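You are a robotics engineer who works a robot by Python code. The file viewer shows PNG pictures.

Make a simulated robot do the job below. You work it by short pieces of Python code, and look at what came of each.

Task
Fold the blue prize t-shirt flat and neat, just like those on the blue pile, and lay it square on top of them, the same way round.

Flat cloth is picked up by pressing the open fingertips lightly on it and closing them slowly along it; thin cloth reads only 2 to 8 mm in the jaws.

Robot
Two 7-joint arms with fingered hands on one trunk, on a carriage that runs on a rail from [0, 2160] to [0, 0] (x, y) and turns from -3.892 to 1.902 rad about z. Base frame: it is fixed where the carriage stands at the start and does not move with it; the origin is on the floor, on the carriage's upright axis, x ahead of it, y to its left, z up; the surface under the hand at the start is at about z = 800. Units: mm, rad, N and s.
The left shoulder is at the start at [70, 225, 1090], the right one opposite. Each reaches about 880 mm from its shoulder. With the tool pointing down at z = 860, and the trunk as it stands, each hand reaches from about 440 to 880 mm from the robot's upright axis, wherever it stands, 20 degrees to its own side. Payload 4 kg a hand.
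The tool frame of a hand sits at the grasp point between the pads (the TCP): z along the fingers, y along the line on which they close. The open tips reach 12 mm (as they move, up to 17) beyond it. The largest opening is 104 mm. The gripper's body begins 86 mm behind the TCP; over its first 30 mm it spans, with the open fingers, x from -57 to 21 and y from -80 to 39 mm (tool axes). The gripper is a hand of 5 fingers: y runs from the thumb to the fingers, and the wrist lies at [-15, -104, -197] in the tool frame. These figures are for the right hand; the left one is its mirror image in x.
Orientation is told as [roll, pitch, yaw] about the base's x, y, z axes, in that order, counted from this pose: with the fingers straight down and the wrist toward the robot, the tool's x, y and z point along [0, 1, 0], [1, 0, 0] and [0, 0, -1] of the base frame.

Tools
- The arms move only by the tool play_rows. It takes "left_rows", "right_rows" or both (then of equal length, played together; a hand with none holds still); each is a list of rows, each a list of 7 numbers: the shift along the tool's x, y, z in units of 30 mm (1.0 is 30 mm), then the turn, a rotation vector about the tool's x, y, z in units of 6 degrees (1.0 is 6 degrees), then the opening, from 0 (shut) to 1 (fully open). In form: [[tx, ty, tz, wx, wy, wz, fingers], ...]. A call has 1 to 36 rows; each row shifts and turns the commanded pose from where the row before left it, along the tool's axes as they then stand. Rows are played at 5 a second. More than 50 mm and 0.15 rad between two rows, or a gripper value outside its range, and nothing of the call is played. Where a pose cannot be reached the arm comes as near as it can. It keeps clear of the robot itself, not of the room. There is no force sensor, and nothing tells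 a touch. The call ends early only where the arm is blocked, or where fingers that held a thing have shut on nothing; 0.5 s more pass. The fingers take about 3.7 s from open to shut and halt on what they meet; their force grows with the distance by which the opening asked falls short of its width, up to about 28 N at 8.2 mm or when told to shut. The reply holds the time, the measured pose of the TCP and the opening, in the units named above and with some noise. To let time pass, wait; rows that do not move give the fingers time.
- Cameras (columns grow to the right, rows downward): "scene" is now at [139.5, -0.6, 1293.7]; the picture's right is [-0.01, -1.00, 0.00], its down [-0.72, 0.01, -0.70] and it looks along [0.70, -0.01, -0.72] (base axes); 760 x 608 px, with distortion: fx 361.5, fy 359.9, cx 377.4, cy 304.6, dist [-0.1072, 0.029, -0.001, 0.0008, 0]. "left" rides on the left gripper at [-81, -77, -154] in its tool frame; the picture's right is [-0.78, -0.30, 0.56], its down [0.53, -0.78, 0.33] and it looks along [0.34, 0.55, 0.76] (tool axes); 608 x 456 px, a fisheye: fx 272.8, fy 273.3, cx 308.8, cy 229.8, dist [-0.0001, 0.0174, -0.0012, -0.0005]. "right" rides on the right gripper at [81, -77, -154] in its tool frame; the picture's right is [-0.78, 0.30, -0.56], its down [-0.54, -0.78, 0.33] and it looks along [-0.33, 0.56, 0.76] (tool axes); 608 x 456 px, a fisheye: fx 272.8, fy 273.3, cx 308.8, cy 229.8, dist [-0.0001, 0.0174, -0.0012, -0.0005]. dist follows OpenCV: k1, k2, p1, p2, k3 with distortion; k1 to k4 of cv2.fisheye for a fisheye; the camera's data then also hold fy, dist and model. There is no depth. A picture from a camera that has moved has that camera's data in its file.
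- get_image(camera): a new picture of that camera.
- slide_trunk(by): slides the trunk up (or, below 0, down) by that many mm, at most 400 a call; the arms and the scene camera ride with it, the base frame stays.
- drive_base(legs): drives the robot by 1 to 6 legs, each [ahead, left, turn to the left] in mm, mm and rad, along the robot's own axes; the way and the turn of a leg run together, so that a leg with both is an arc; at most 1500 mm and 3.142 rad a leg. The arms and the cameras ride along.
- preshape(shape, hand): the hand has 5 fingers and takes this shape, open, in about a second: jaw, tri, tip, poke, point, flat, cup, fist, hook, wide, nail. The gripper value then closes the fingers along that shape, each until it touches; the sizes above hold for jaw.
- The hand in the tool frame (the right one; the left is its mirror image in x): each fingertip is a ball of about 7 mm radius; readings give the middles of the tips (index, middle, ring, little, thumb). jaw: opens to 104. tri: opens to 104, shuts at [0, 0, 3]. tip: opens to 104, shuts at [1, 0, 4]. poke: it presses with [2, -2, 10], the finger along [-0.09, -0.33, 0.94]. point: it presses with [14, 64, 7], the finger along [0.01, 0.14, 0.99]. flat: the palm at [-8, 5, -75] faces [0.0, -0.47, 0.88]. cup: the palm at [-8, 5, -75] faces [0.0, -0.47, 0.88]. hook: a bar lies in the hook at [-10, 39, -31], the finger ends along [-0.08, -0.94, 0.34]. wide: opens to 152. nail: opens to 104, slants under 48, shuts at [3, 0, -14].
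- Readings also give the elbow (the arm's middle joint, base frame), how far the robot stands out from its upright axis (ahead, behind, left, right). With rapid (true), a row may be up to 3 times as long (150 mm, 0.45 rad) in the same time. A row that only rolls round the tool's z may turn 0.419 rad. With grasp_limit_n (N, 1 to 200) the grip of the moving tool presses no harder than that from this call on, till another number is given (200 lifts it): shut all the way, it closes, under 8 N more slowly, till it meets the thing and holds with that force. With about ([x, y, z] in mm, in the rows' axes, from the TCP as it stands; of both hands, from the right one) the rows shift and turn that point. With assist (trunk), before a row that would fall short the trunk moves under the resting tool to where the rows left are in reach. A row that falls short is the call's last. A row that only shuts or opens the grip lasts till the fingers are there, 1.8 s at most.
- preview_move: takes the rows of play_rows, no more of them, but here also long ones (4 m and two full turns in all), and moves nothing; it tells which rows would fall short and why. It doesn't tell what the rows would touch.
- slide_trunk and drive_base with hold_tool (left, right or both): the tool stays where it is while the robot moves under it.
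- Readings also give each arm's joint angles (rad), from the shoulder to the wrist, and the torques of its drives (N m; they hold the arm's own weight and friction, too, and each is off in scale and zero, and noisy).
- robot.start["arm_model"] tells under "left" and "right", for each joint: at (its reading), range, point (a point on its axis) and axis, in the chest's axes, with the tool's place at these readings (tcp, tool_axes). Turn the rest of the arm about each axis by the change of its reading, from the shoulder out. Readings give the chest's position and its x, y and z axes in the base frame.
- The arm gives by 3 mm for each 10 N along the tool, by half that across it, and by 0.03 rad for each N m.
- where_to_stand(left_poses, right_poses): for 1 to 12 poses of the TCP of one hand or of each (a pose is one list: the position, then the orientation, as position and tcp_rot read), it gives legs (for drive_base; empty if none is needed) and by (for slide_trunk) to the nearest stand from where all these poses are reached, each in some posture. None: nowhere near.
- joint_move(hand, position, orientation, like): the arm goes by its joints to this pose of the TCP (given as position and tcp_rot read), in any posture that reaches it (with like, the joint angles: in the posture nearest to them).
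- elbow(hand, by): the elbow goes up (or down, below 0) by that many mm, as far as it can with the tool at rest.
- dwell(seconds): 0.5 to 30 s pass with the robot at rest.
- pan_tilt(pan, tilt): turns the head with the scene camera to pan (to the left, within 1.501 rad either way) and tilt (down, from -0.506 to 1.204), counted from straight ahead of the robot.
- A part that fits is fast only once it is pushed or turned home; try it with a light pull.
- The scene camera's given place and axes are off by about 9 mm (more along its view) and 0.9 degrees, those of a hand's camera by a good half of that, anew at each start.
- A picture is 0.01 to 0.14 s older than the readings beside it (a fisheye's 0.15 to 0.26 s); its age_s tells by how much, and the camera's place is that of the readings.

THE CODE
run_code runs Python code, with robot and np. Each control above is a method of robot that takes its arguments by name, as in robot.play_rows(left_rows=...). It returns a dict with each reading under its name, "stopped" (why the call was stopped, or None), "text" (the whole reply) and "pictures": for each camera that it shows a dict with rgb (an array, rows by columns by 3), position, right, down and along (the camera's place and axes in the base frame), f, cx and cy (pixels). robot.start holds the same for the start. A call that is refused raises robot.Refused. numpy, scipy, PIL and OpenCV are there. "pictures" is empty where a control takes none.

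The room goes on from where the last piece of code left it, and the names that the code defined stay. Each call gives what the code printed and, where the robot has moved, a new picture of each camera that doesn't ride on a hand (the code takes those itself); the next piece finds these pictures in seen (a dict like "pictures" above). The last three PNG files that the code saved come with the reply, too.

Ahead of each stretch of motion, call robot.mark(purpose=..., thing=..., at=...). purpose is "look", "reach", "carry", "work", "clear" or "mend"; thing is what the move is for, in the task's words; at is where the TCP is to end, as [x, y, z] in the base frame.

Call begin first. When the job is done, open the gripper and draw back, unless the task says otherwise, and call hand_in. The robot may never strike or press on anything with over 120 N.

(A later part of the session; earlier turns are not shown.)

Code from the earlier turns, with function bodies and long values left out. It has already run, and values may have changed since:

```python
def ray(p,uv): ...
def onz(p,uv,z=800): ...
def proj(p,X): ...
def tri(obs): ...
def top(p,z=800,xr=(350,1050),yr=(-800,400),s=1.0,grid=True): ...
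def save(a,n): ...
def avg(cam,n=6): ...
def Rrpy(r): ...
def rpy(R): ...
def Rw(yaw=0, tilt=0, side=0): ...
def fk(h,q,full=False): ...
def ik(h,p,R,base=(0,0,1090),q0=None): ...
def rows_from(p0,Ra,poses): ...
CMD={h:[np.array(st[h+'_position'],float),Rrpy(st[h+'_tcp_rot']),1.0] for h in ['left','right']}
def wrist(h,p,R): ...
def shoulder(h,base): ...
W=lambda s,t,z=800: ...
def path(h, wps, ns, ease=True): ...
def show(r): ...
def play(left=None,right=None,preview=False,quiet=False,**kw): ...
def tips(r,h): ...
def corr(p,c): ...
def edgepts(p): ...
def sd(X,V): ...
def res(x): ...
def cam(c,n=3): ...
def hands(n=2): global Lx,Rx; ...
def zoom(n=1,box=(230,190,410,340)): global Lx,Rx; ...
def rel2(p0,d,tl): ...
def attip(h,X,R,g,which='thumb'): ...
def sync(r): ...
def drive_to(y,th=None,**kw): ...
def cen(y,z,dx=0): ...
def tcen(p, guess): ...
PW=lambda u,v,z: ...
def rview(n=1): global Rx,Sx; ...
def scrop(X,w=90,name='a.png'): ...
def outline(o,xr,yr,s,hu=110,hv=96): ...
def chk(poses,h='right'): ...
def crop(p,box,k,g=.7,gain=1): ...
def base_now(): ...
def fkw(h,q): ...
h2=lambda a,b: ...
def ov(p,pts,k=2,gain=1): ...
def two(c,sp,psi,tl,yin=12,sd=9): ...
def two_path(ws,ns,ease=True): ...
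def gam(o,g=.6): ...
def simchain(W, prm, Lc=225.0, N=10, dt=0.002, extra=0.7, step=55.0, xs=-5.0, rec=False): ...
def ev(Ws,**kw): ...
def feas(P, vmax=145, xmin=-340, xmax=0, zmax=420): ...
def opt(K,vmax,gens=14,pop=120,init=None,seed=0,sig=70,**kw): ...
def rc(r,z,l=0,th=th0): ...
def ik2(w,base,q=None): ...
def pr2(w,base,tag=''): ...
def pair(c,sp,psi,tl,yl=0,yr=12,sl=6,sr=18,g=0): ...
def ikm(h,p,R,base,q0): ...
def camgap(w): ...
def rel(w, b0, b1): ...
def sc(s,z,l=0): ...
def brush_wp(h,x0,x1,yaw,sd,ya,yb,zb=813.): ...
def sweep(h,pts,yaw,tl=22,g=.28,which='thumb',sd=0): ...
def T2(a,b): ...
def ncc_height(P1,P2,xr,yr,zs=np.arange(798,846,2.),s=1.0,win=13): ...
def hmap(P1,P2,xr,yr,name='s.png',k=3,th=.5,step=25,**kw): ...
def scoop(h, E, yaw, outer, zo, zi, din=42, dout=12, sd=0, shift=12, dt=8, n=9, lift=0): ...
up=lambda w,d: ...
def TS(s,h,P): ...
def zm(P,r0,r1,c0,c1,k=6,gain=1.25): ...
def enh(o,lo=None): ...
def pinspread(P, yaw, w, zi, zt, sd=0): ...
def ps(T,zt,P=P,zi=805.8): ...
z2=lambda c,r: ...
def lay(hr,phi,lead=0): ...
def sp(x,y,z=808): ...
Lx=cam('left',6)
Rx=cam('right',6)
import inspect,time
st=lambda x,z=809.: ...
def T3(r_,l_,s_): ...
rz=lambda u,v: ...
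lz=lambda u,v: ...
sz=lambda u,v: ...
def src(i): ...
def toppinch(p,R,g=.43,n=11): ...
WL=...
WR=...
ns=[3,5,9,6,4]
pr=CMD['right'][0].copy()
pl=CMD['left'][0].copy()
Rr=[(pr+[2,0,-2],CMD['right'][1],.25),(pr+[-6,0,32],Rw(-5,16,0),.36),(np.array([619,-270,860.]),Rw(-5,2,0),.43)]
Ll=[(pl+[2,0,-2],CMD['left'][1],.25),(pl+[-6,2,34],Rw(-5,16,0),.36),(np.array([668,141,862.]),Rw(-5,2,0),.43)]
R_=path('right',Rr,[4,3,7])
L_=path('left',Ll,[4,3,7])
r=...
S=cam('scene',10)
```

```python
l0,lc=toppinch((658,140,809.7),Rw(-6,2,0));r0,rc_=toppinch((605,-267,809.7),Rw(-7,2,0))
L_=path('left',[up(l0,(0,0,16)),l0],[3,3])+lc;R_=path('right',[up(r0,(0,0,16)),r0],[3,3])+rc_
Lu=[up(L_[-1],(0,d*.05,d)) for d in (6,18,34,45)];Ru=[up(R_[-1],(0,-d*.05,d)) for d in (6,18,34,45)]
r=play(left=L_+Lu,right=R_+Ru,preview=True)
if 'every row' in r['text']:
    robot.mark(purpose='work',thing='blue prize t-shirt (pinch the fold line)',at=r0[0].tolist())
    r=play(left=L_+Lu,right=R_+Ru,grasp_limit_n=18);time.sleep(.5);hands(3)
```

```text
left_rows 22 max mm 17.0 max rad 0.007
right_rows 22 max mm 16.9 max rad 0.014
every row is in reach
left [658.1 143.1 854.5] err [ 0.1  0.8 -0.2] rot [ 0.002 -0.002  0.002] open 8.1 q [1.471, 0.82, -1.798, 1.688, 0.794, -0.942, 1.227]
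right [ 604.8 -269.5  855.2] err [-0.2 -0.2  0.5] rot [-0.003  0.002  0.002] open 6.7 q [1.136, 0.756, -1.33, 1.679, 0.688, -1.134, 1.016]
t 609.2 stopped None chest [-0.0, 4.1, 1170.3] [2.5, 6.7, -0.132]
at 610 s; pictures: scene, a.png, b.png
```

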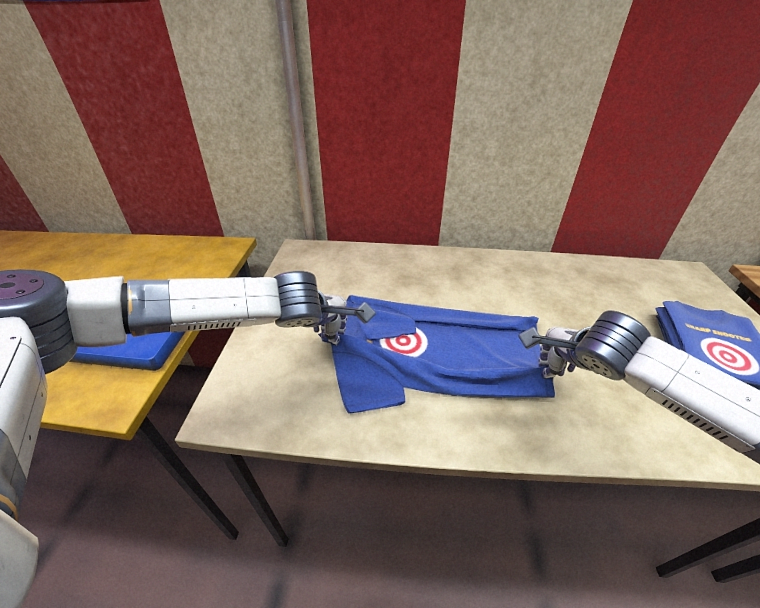

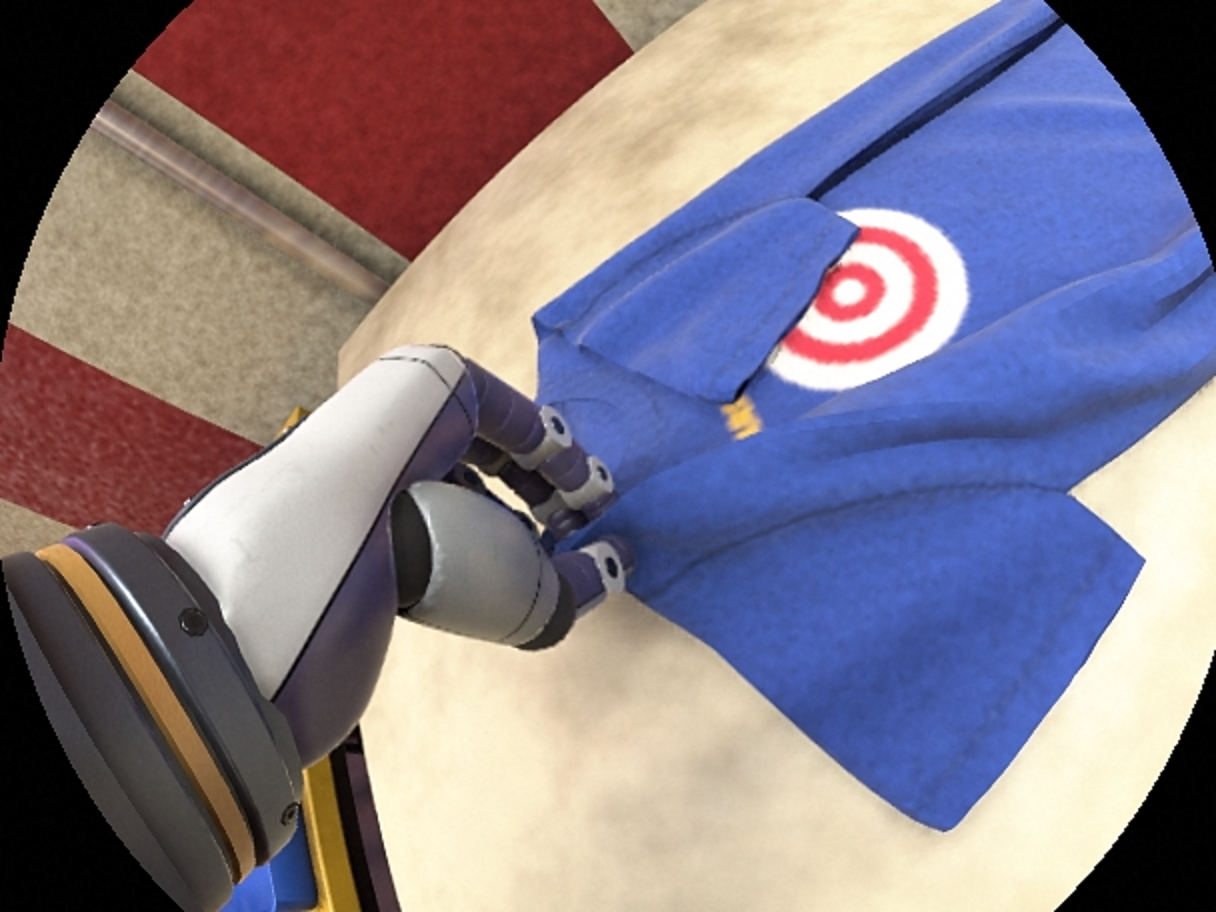

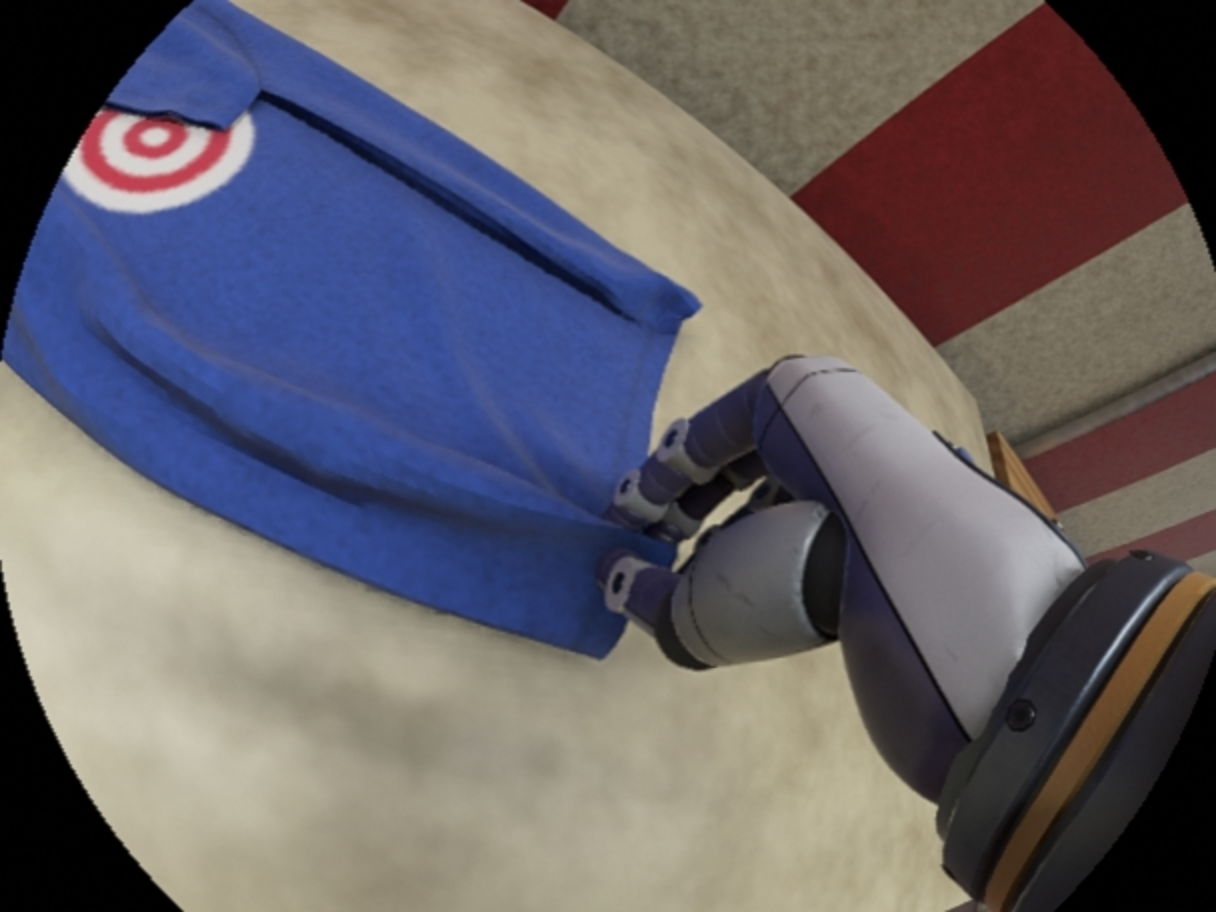

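```python
WL=[((625,138,1010),Rw(-4,7,0),0),((468,122,1212),Rw(0,12,0),0)]
WR=[((585,-281,1010),Rw(-5,7,0),0),((462,-300,1212),Rw(0,12,0),0)]
L_=path('left',WL,[6,9]);R_=path('right',WR,[6,9])
print([round(np.linalg.norm(a[0]-b[0])) for a,b in zip(L_,R_)])
r=play(L_,R_,preview=True)
if 'every row' in r['text']:
    robot.mark(purpose='work',thing='blue prize t-shirt (lift to turn it over)',at=[462,-300,1212])
    r=play(L_,R_);time.sleep(1.2);hands(2);S=cam('scene',4);save(zm(S,170,480,240,760,2,1.6),'s.png')
```

```text
[416, 417, 418, 419, 420, 421, 422, 422, 422, 423, 423, 423, 422, 422, 422]
left_rows 15 max mm 34.3 max rad 0.017
right_rows 15 max mm 31.0 max rad 0.017
every row is in reach
left [ 468.2  122.1 1211.5] err [ 0.2  0.1 -0.5] rot [ 0.002  0.001 -0.005] open 7.8 q [2.155, 0.904, -1.403, 2.251, 1.395, -1.735, 1.407]
right [ 461.9 -299.7 1212.1] err [-0.1  0.3  0.1] rot [ 0.005  0.003 -0.002] open 6.7 q [1.689, 1.066, -0.951, 2.107, 1.326, -1.621, 0.836]
t 613.0 stopped None chest [-0.0, 4.1, 1170.5] [2.4, 6.7, -0.132]
at 616 s; pictures: scene, a.png, b.png, s.png
```

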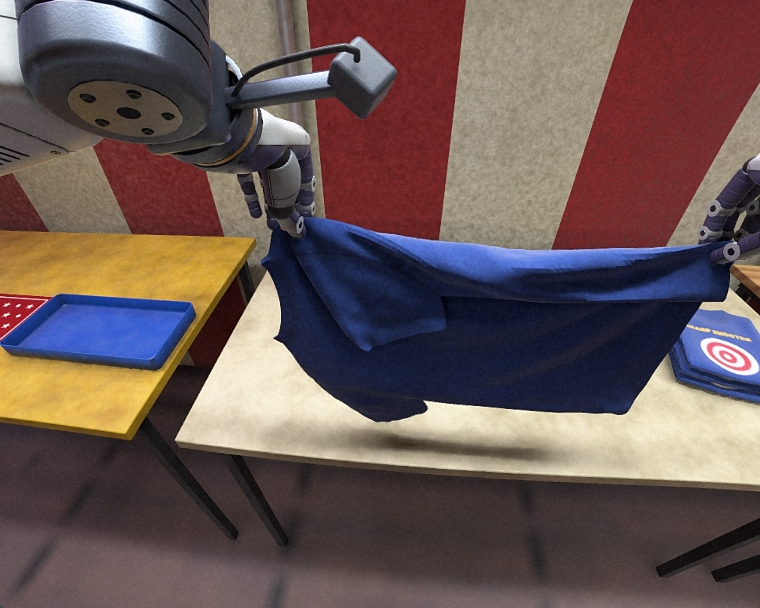

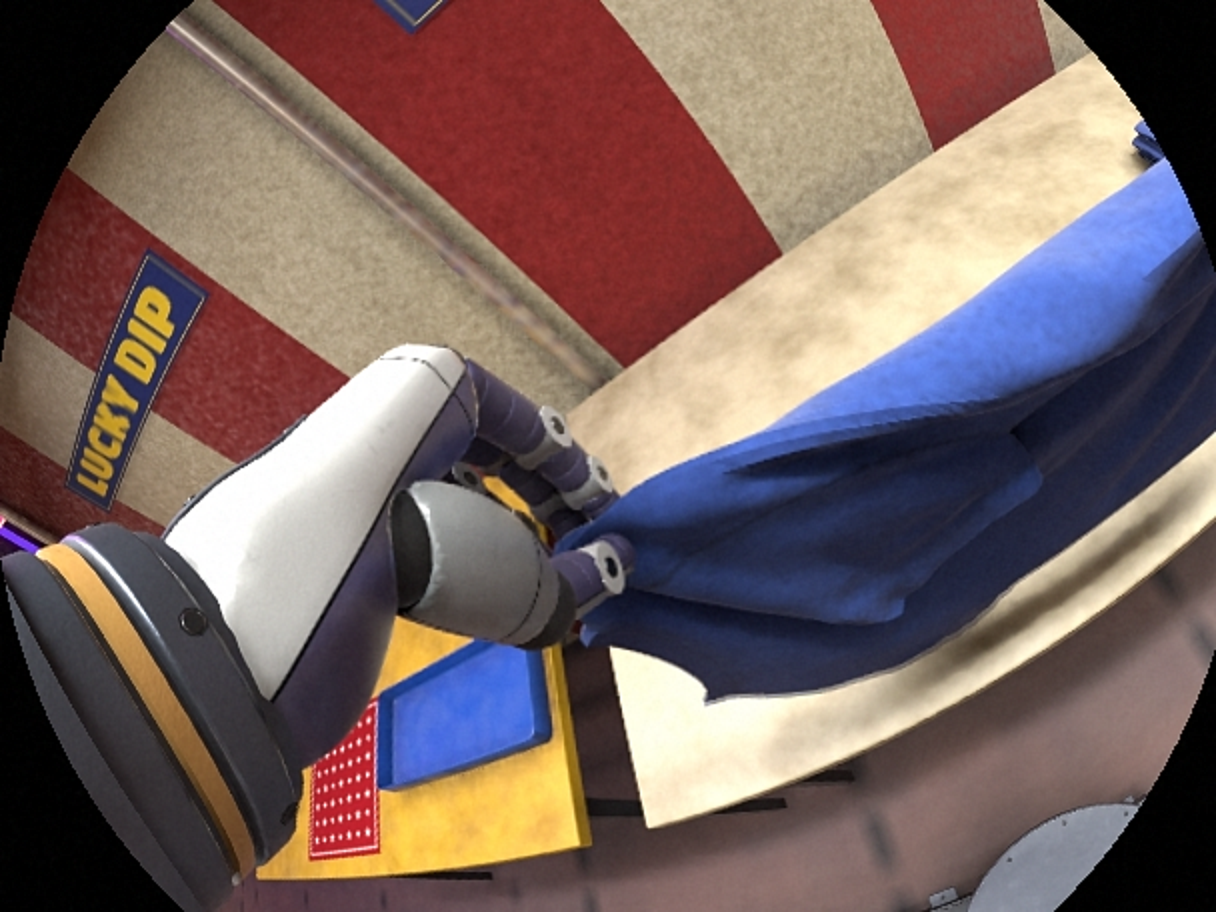

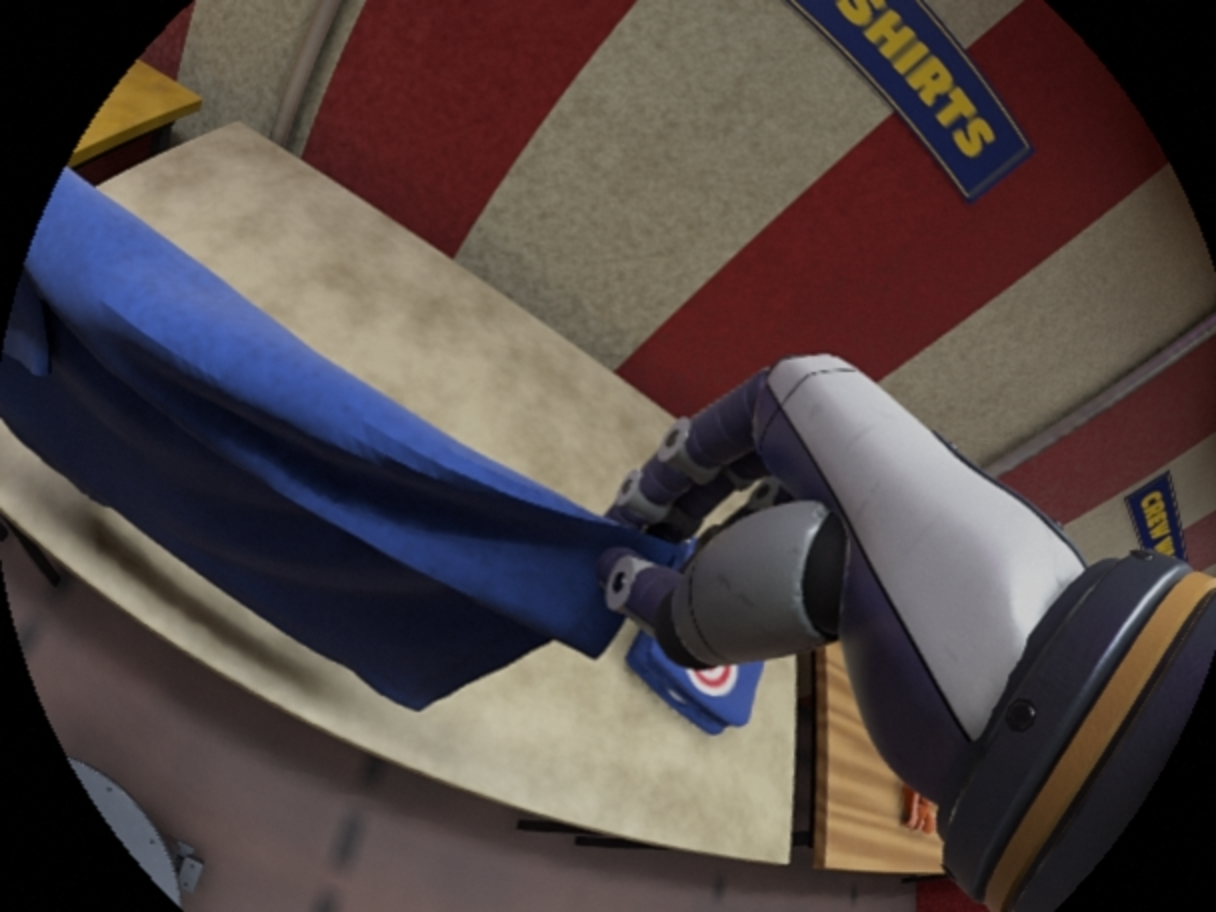

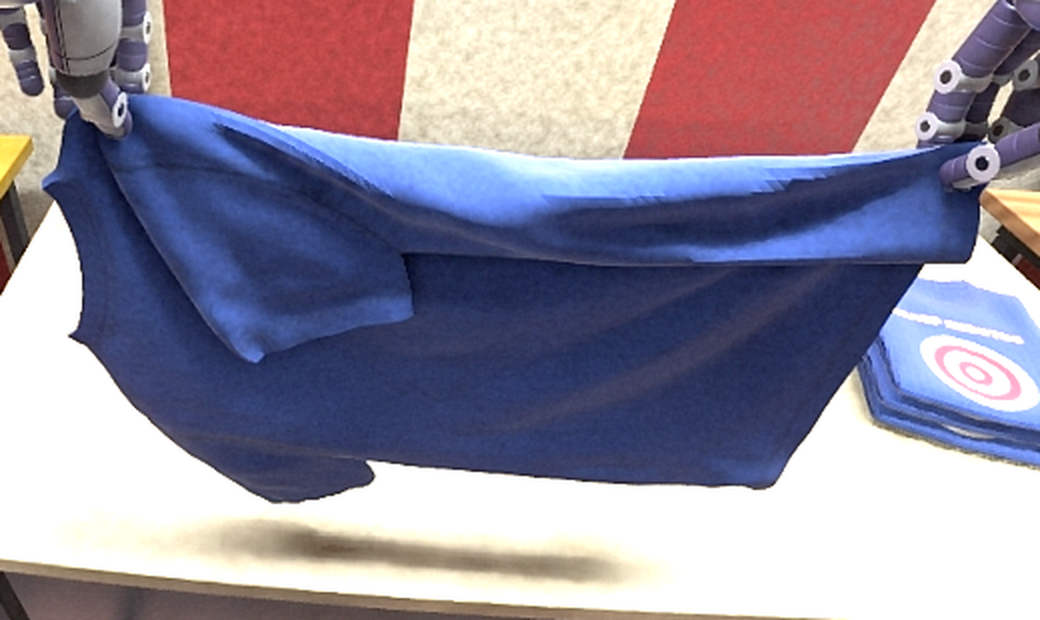

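```python
WL=[((425,128,1196),Rw(0,9,0),0),((410,130,1168),Rw(0,7,0),0),((470,130,1125),Rw(0,9,0),0),((625,130,985),Rw(0,12,0),0),((745,130,872),Rw(1,13,0),0),((795,130,826),Rw(2,14,0),0)]
WR=[((430,-301,1196),Rw(0,10,0),0),((420,-299,1168),Rw(0,9,0),0),((482,-299,1125),Rw(0,10,0),0),((640,-299,985),Rw(0,13,0),0),((762,-299,872),Rw(0,17,0),0),((812,-299,826),Rw(0,20,0),0)]
ns=[3,2,4,9,6,4]
L_=path('left',WL,ns);R_=path('right',WR,ns)
print([round(np.linalg.norm(a[0]-b[0])) for a,b in zip(L_,R_)])
r=play(L_,R_,preview=True)
```

```text
[424, 426, 428, 429, 429, 429, 429, 429, 429, 429, 429, 429, 429, 429, 429, 429, 429, 429, 429, 429, 429, 429, 429, 429, 429, 429, 429, 429]
left_rows 28 max mm 31.4 max rad 0.018
right_rows 28 max mm 31.7 max rad 0.014
every row is in reach
at 619 s; pictures: scene
```

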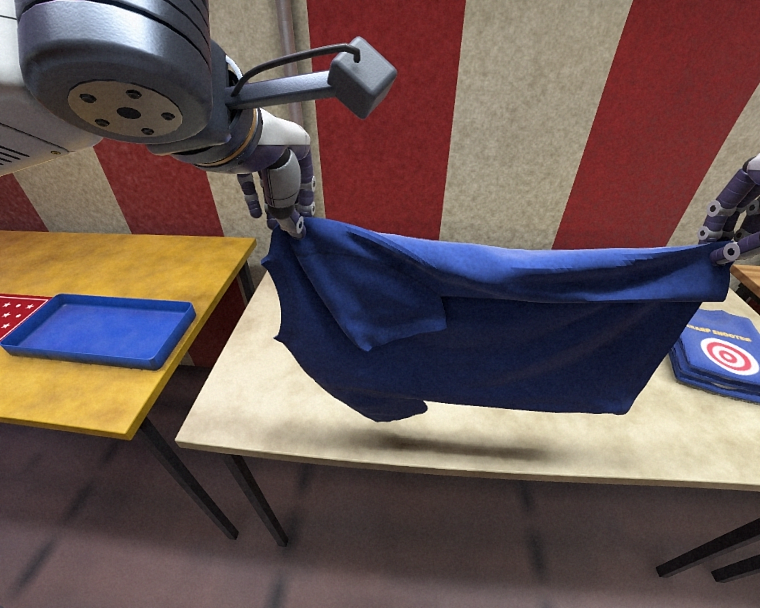

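```python
print([onz(S,[[380,421]],z).round() for z in (830,845,860)])
La=path('left',[((425,128,1205),Rw(0,9,0),0),((405,130,1185),Rw(0,7,0),0)],[3,2]);Ra=path('right',[((430,-300,1205),Rw(0,10,0),0),((415,-299,1185),Rw(0,9,0),0)],[3,2])
r=play(La,Ra,preview=True)
if 'every row' in r['text']:
    robot.mark(purpose='work',thing='blue prize t-shirt (lay face down, first side fold)',at=[812,-299,826])
    r=play(La,Ra);time.sleep(.8);hands(2);S=cam('scene',4);save(zm(S,200,510,220,760,2,1.6),'s.png')
```

```text
[array([[492.,  37., 830.]]), array([[483.,  36., 845.]]), array([[474.,  36., 860.]])]
left_rows 5 max mm 19.4 max rad 0.022
right_rows 5 max mm 15.6 max rad 0.015
every row is in reach
left [ 404.6  129.4 1184.4] err [-0.4 -0.6 -0.6] rot [0.002 0.002 0.002] open 7.8 q [2.197, 0.939, -1.367, 2.402, 1.576, -1.787, 1.55]
right [ 415.1 -299.2 1185. ] err [ 0.1 -0.2  0. ] rot [ 0.     0.    -0.003] open 6.7 q [1.658, 1.166, -0.918, 2.251, 1.407, -1.644, 0.897]
t 620.9 stopped None chest [-0.0, 4.2, 1170.0] [2.5, 6.7, -0.132]
at 624 s; pictures: scene, a.png, b.png, s.png
```

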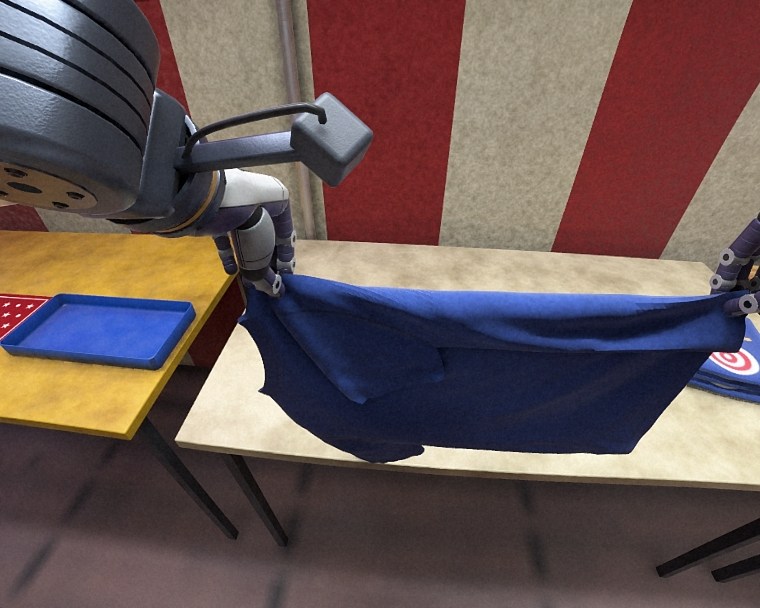

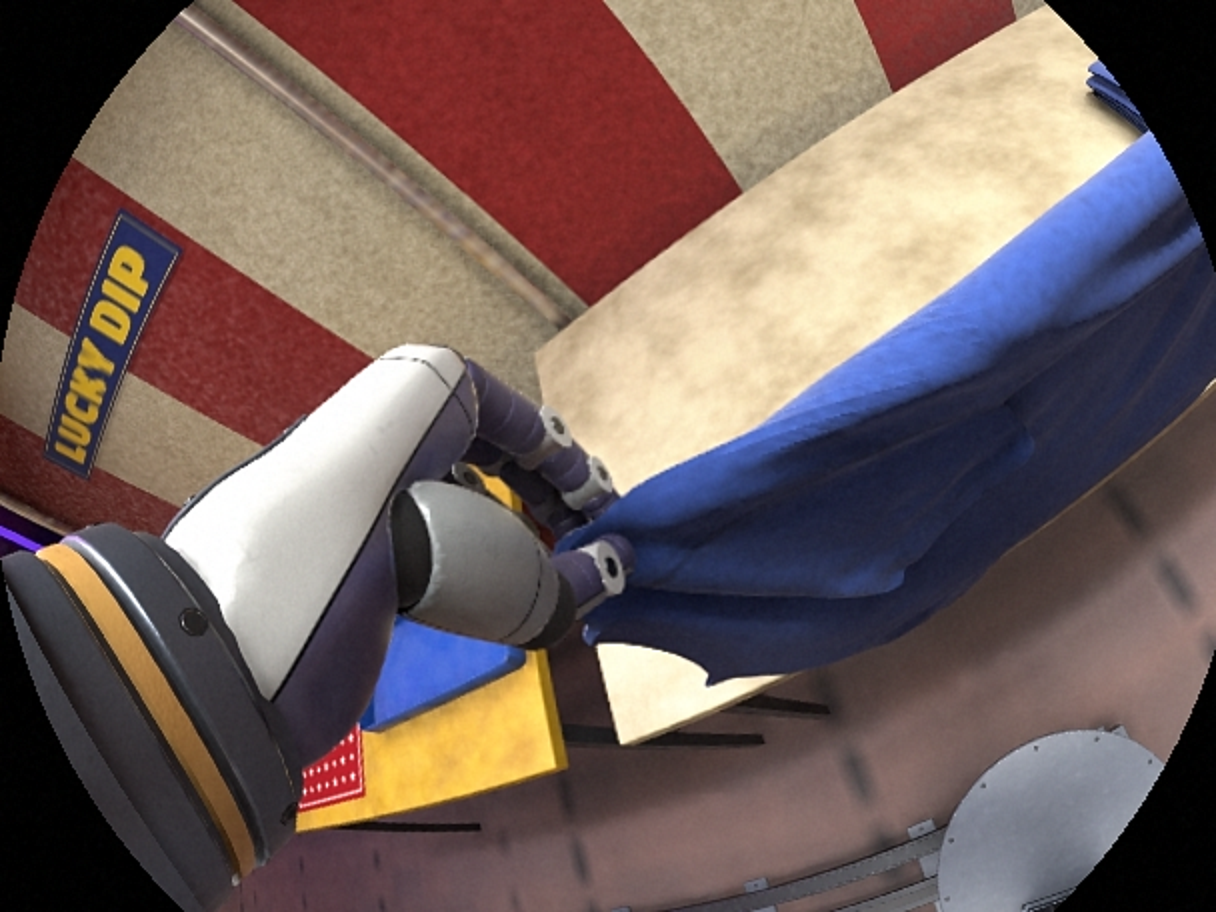

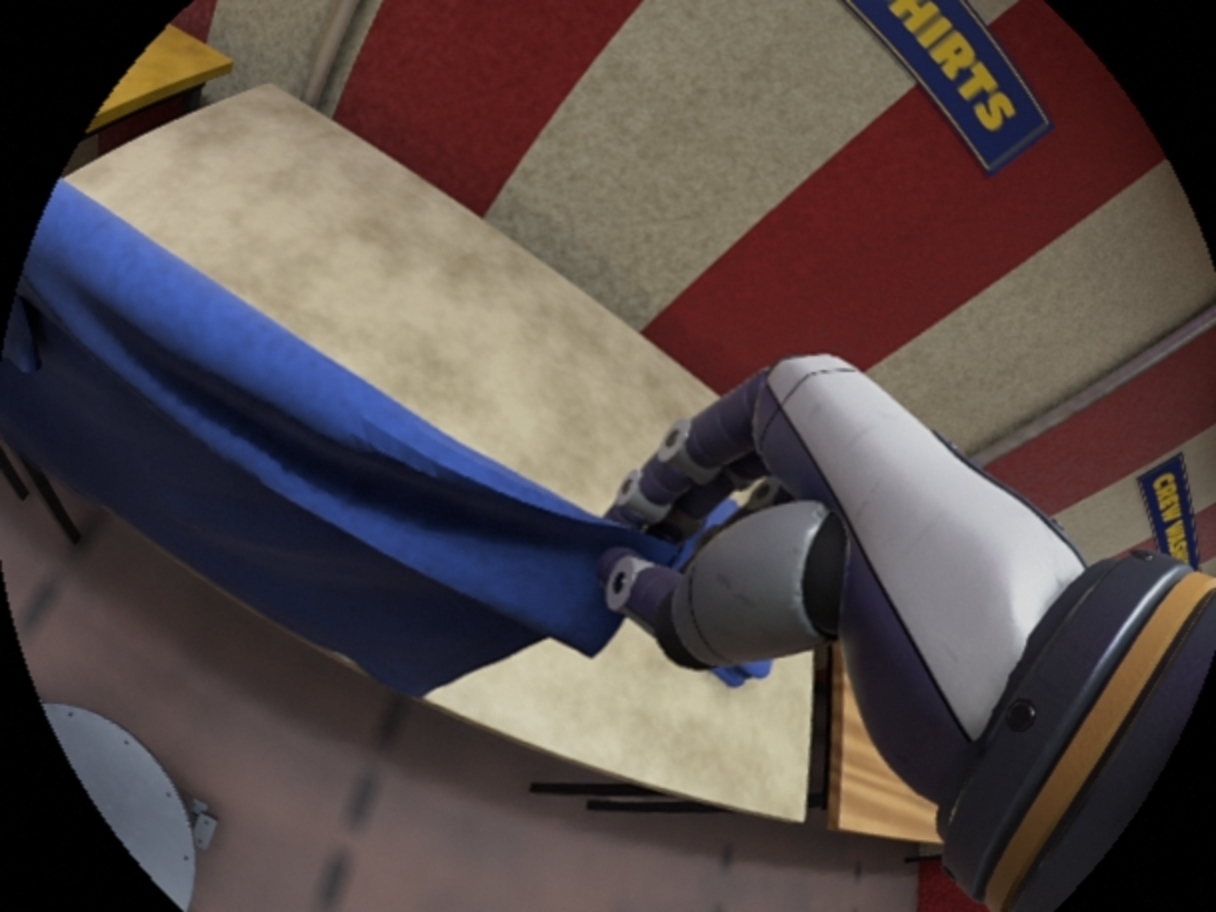

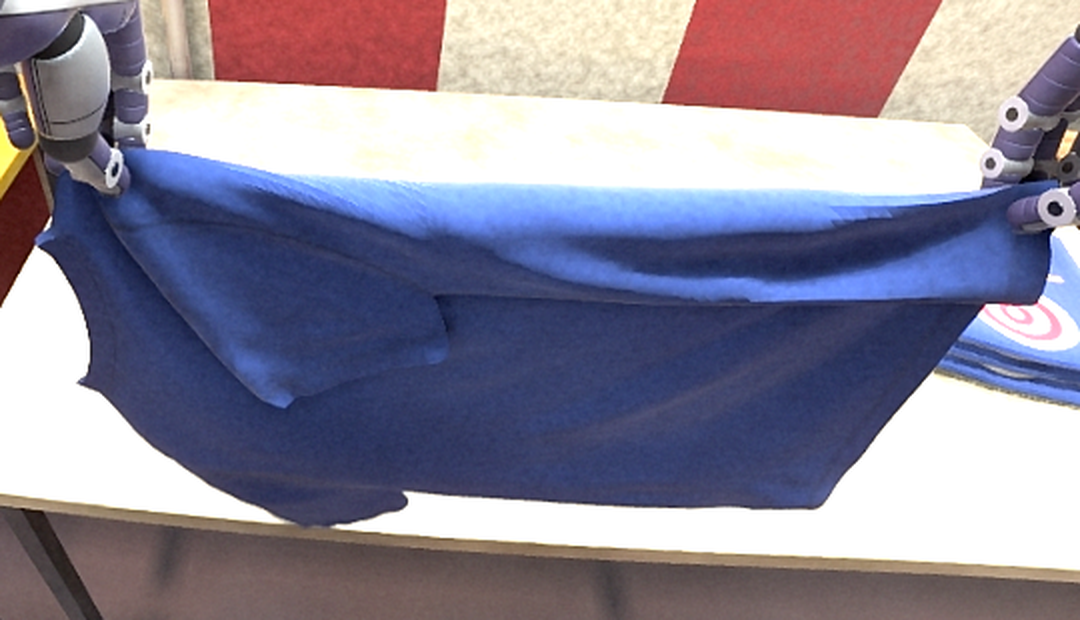

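```python
WL=[((398,130,1156),Rw(0,6,0),0),((470,130,1118),Rw(0,9,0),0),((625,130,985),Rw(0,12,0),0),((745,130,872),Rw(1,13,0),0),((797,130,826),Rw(2,14,0),0)]
WR=[((410,-299,1156),Rw(0,8,0),0),((482,-299,1118),Rw(0,10,0),0),((640,-299,985),Rw(0,13,0),0),((762,-299,872),Rw(0,17,0),0),((812,-299,826),Rw(0,20,0),0)]
ns=[3,4,9,6,4]
L_=path('left',WL,ns);R_=path('right',WR,ns)
r=play(L_,R_,preview=True)
if 'every row' in r['text']:
    robot.mark(purpose='work',thing='blue prize t-shirt (lay face down, first side fold)',at=[812,-299,826])
    r=play(L_,R_);time.sleep(.6);hands(2);S=cam('scene',4);save(top(S,805,(400,900),(-380,220),2),'s.png')
```

```text
left_rows 26 max mm 31.6 max rad 0.014
right_rows 26 max mm 32.0 max rad 0.014
every row is in reach
left [797.2 130.7 825.9] err [ 0.2  0.7 -0.1] rot [0.004 0.    0.003] open 7.8 q [1.381, 0.511, -1.812, 1.107, 0.609, -0.737, 1.37]
right [ 811.3 -299.3  826.2] err [-0.7 -0.3  0.2] rot [ 0.004  0.003 -0.003] open 6.7 q [1.183, 0.29, -1.29, 0.6, 0.859, -0.394, 0.436]
t 631.8 stopped None chest [-0.1, 4.2, 1170.9] [2.5, 6.7, -0.132]
at 632 s; pictures: scene, a.png, b.png, s.png
```

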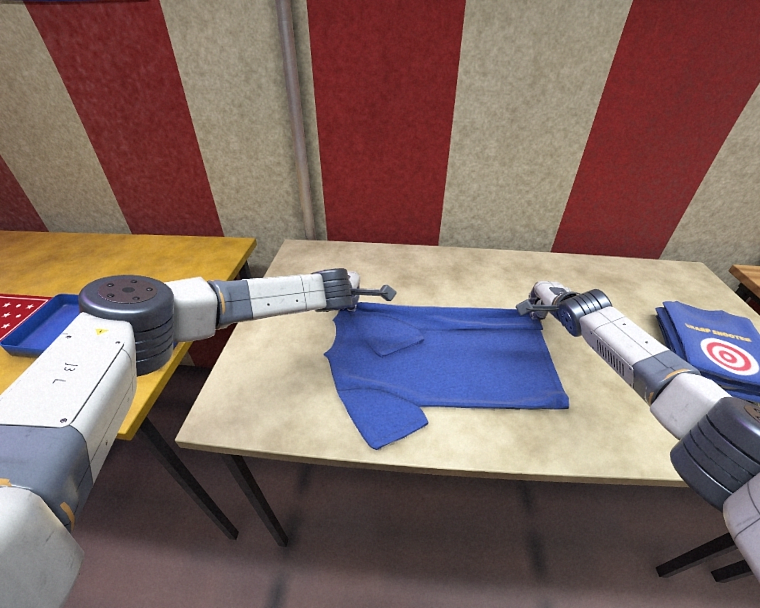

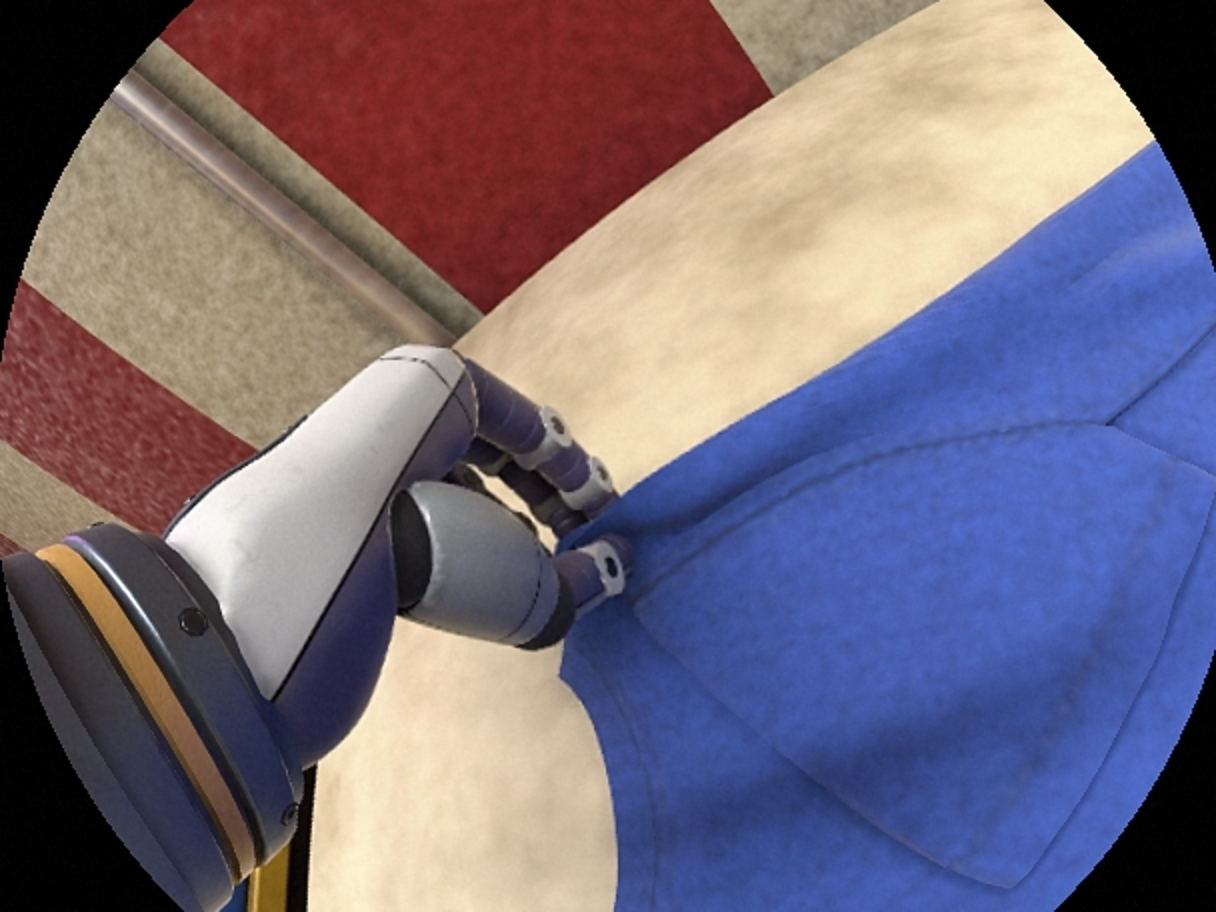

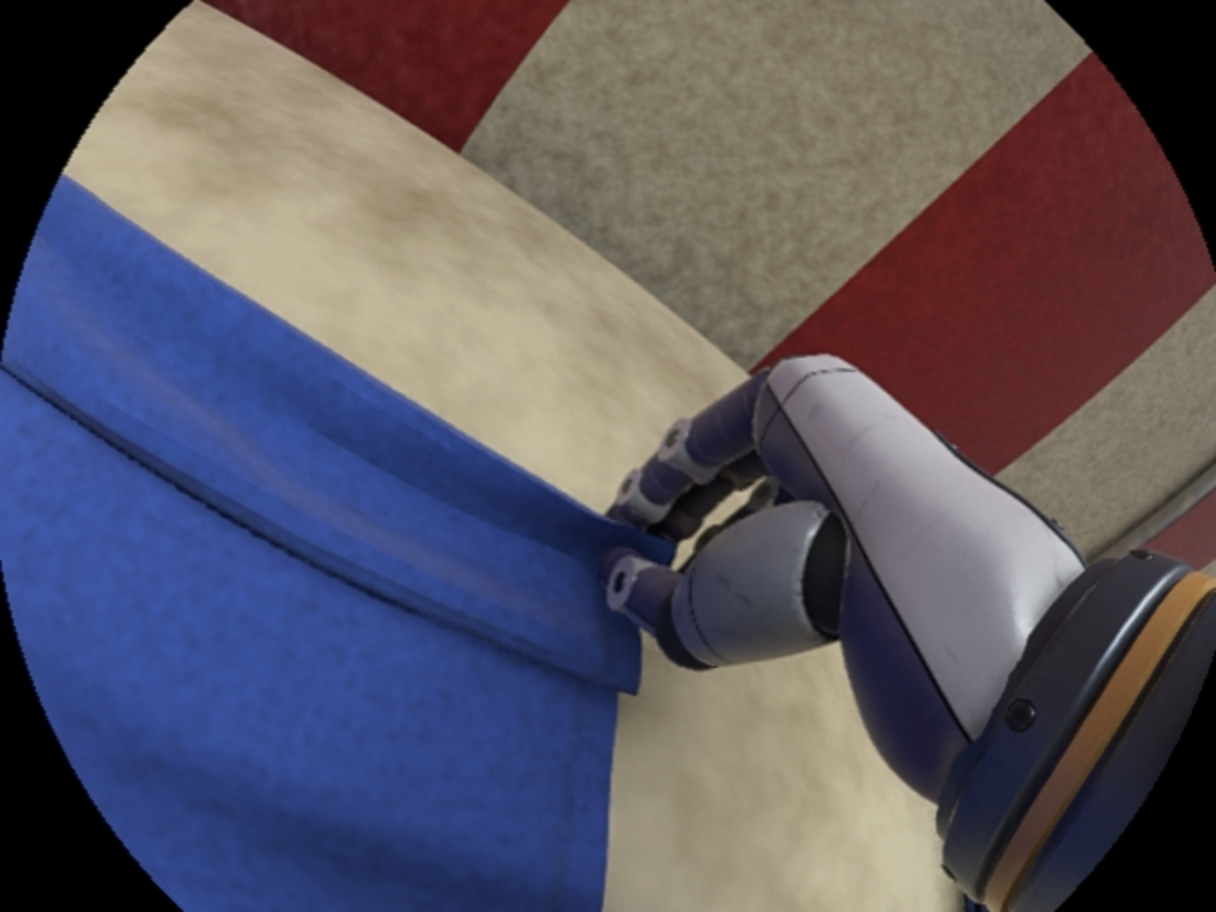

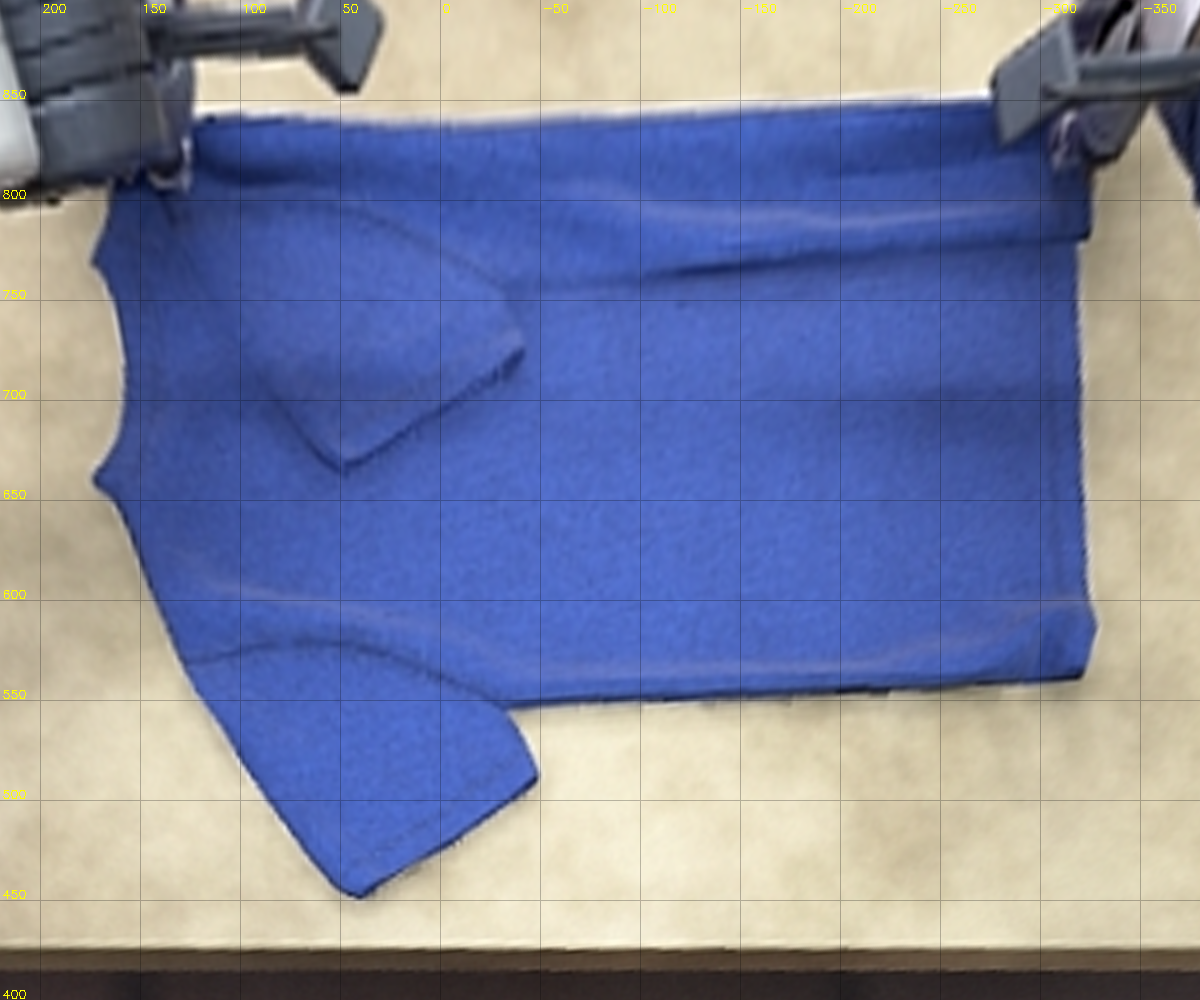

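```python
pr=CMD['right'][0].copy();pl=CMD['left'][0].copy()
Rr=[(pr+[5,0,-4],Rw(0,23,0),0),(pr+[19,0,1],Rw(0,25,0),.28),(pr+[8,0,38],Rw(0,21,0),.34),(np.array([578,-293,862.]),Rw(2,3,0),.38)]
Ll=[(pl+[5,0,-4],Rw(2,17,0),0),(pl+[19,0,0],Rw(2,20,0),.28),(pl+[8,-2,38],Rw(2,16,0),.34),(np.array([497,36,860.]),Rw(0,2,0),.40)]
R_=path('right',Rr,[1,4,3,9],ease=True);L_=path('left',Ll,[1,4,3,9],ease=True)
r=play(left=L_,right=R_,preview=True)
if 'every row' in r['text']:
    robot.mark(purpose='clear',thing='blue prize t-shirt',at=Rr[2][0].tolist())
    play(left=L_[:8],right=R_[:8],quiet=True)
    robot.mark(purpose='reach',thing='blue prize t-shirt (near sleeve and hem corner)',at=Rr[-1][0].tolist())
    r=play(left=L_[8:],right=R_[8:]);time.sleep(.5);hands(4);S=cam('scene',4)
    Z,C=hmap(Rx,Lx,(420,860),(-350,100),k=2,step=18)
```

```text
left_rows 17 max mm 56.1 max rad 0.031
right_rows 17 max mm 41.6 max rad 0.039
every row is in reach
Traceback (most recent call last):
  File "code230", line 10, in <module>
    r=play(left=L_[8:],right=R_[8:]);time.sleep(.5);hands(4);S=cam('scene',4)
  File "code10", line 31, in play
    r=robot.play_rows(**a,**kw)
Refused: row 7 steps farther than a row can; nothing moved
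at 634 s; pictures: scene
```

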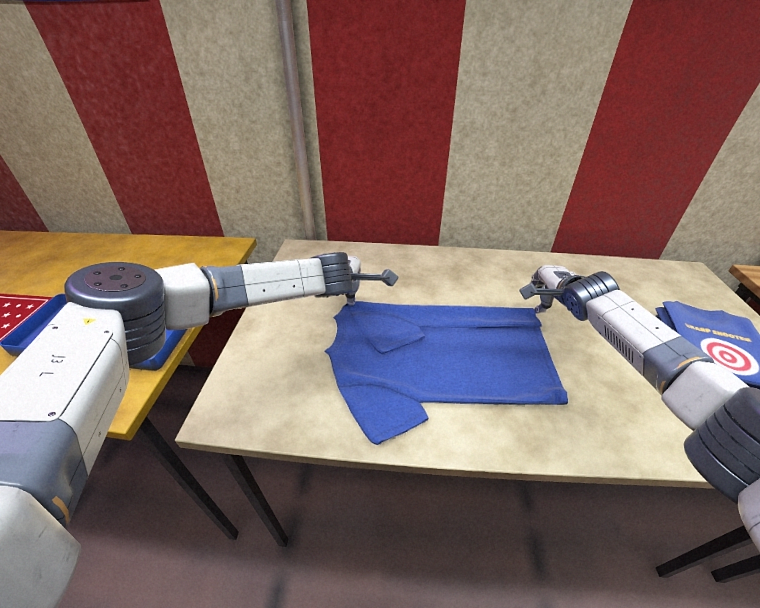

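```python
S=cam('scene',4);S_far=S;save(top(S,805,(400,900),(-380,220),2),'c.png')
wr=(np.array([588,-293,862.]),Rw(2,3,0),.38);wl=(np.array([508,36,860.]),Rw(0,2,0),.40)
R_=path('right',[(np.array([720,-297,878.]),Rw(1,12,0),.36),wr],[5,5]);L_=path('left',[(np.array([670,85,878.]),Rw(1,9,0),.37),wl],[5,5])
r=play(left=L_,right=R_,preview=True)
if 'every row' in r['text']:
    robot.mark(purpose='reach',thing='blue prize t-shirt (near sleeve and hem corner)',at=wr[0].tolist())
    r=play(left=L_,right=R_);time.sleep(.5);hands(4);S=cam('scene',4)
    Z,C=hmap(Rx,Lx,(420,860),(-350,100),k=2,step=18)
```

```text
left_rows 10 max mm 40.8 max rad 0.029
right_rows 10 max mm 32.2 max rad 0.037
every row is in reach
left [507.5  36.5 859.8] err [-0.5  0.5 -0.2] rot [-0.    -0.    -0.002] open 39.7 q [1.442, 0.627, -1.819, 2.112, 0.627, -1.454, 1.775]
right [ 587.7 -293.   861.7] err [-0.3 -0.  -0.3] rot [-0.002  0.     0.002] open 39.4 q [1.129, 0.88, -1.325, 1.738, 0.789, -0.993, 0.824]
t 636.7 stopped None chest [-0.1, 4.3, 1169.8] [2.5, 6.7, -0.132]
at 637 s; pictures: scene, a.png, b.png, s.png
```

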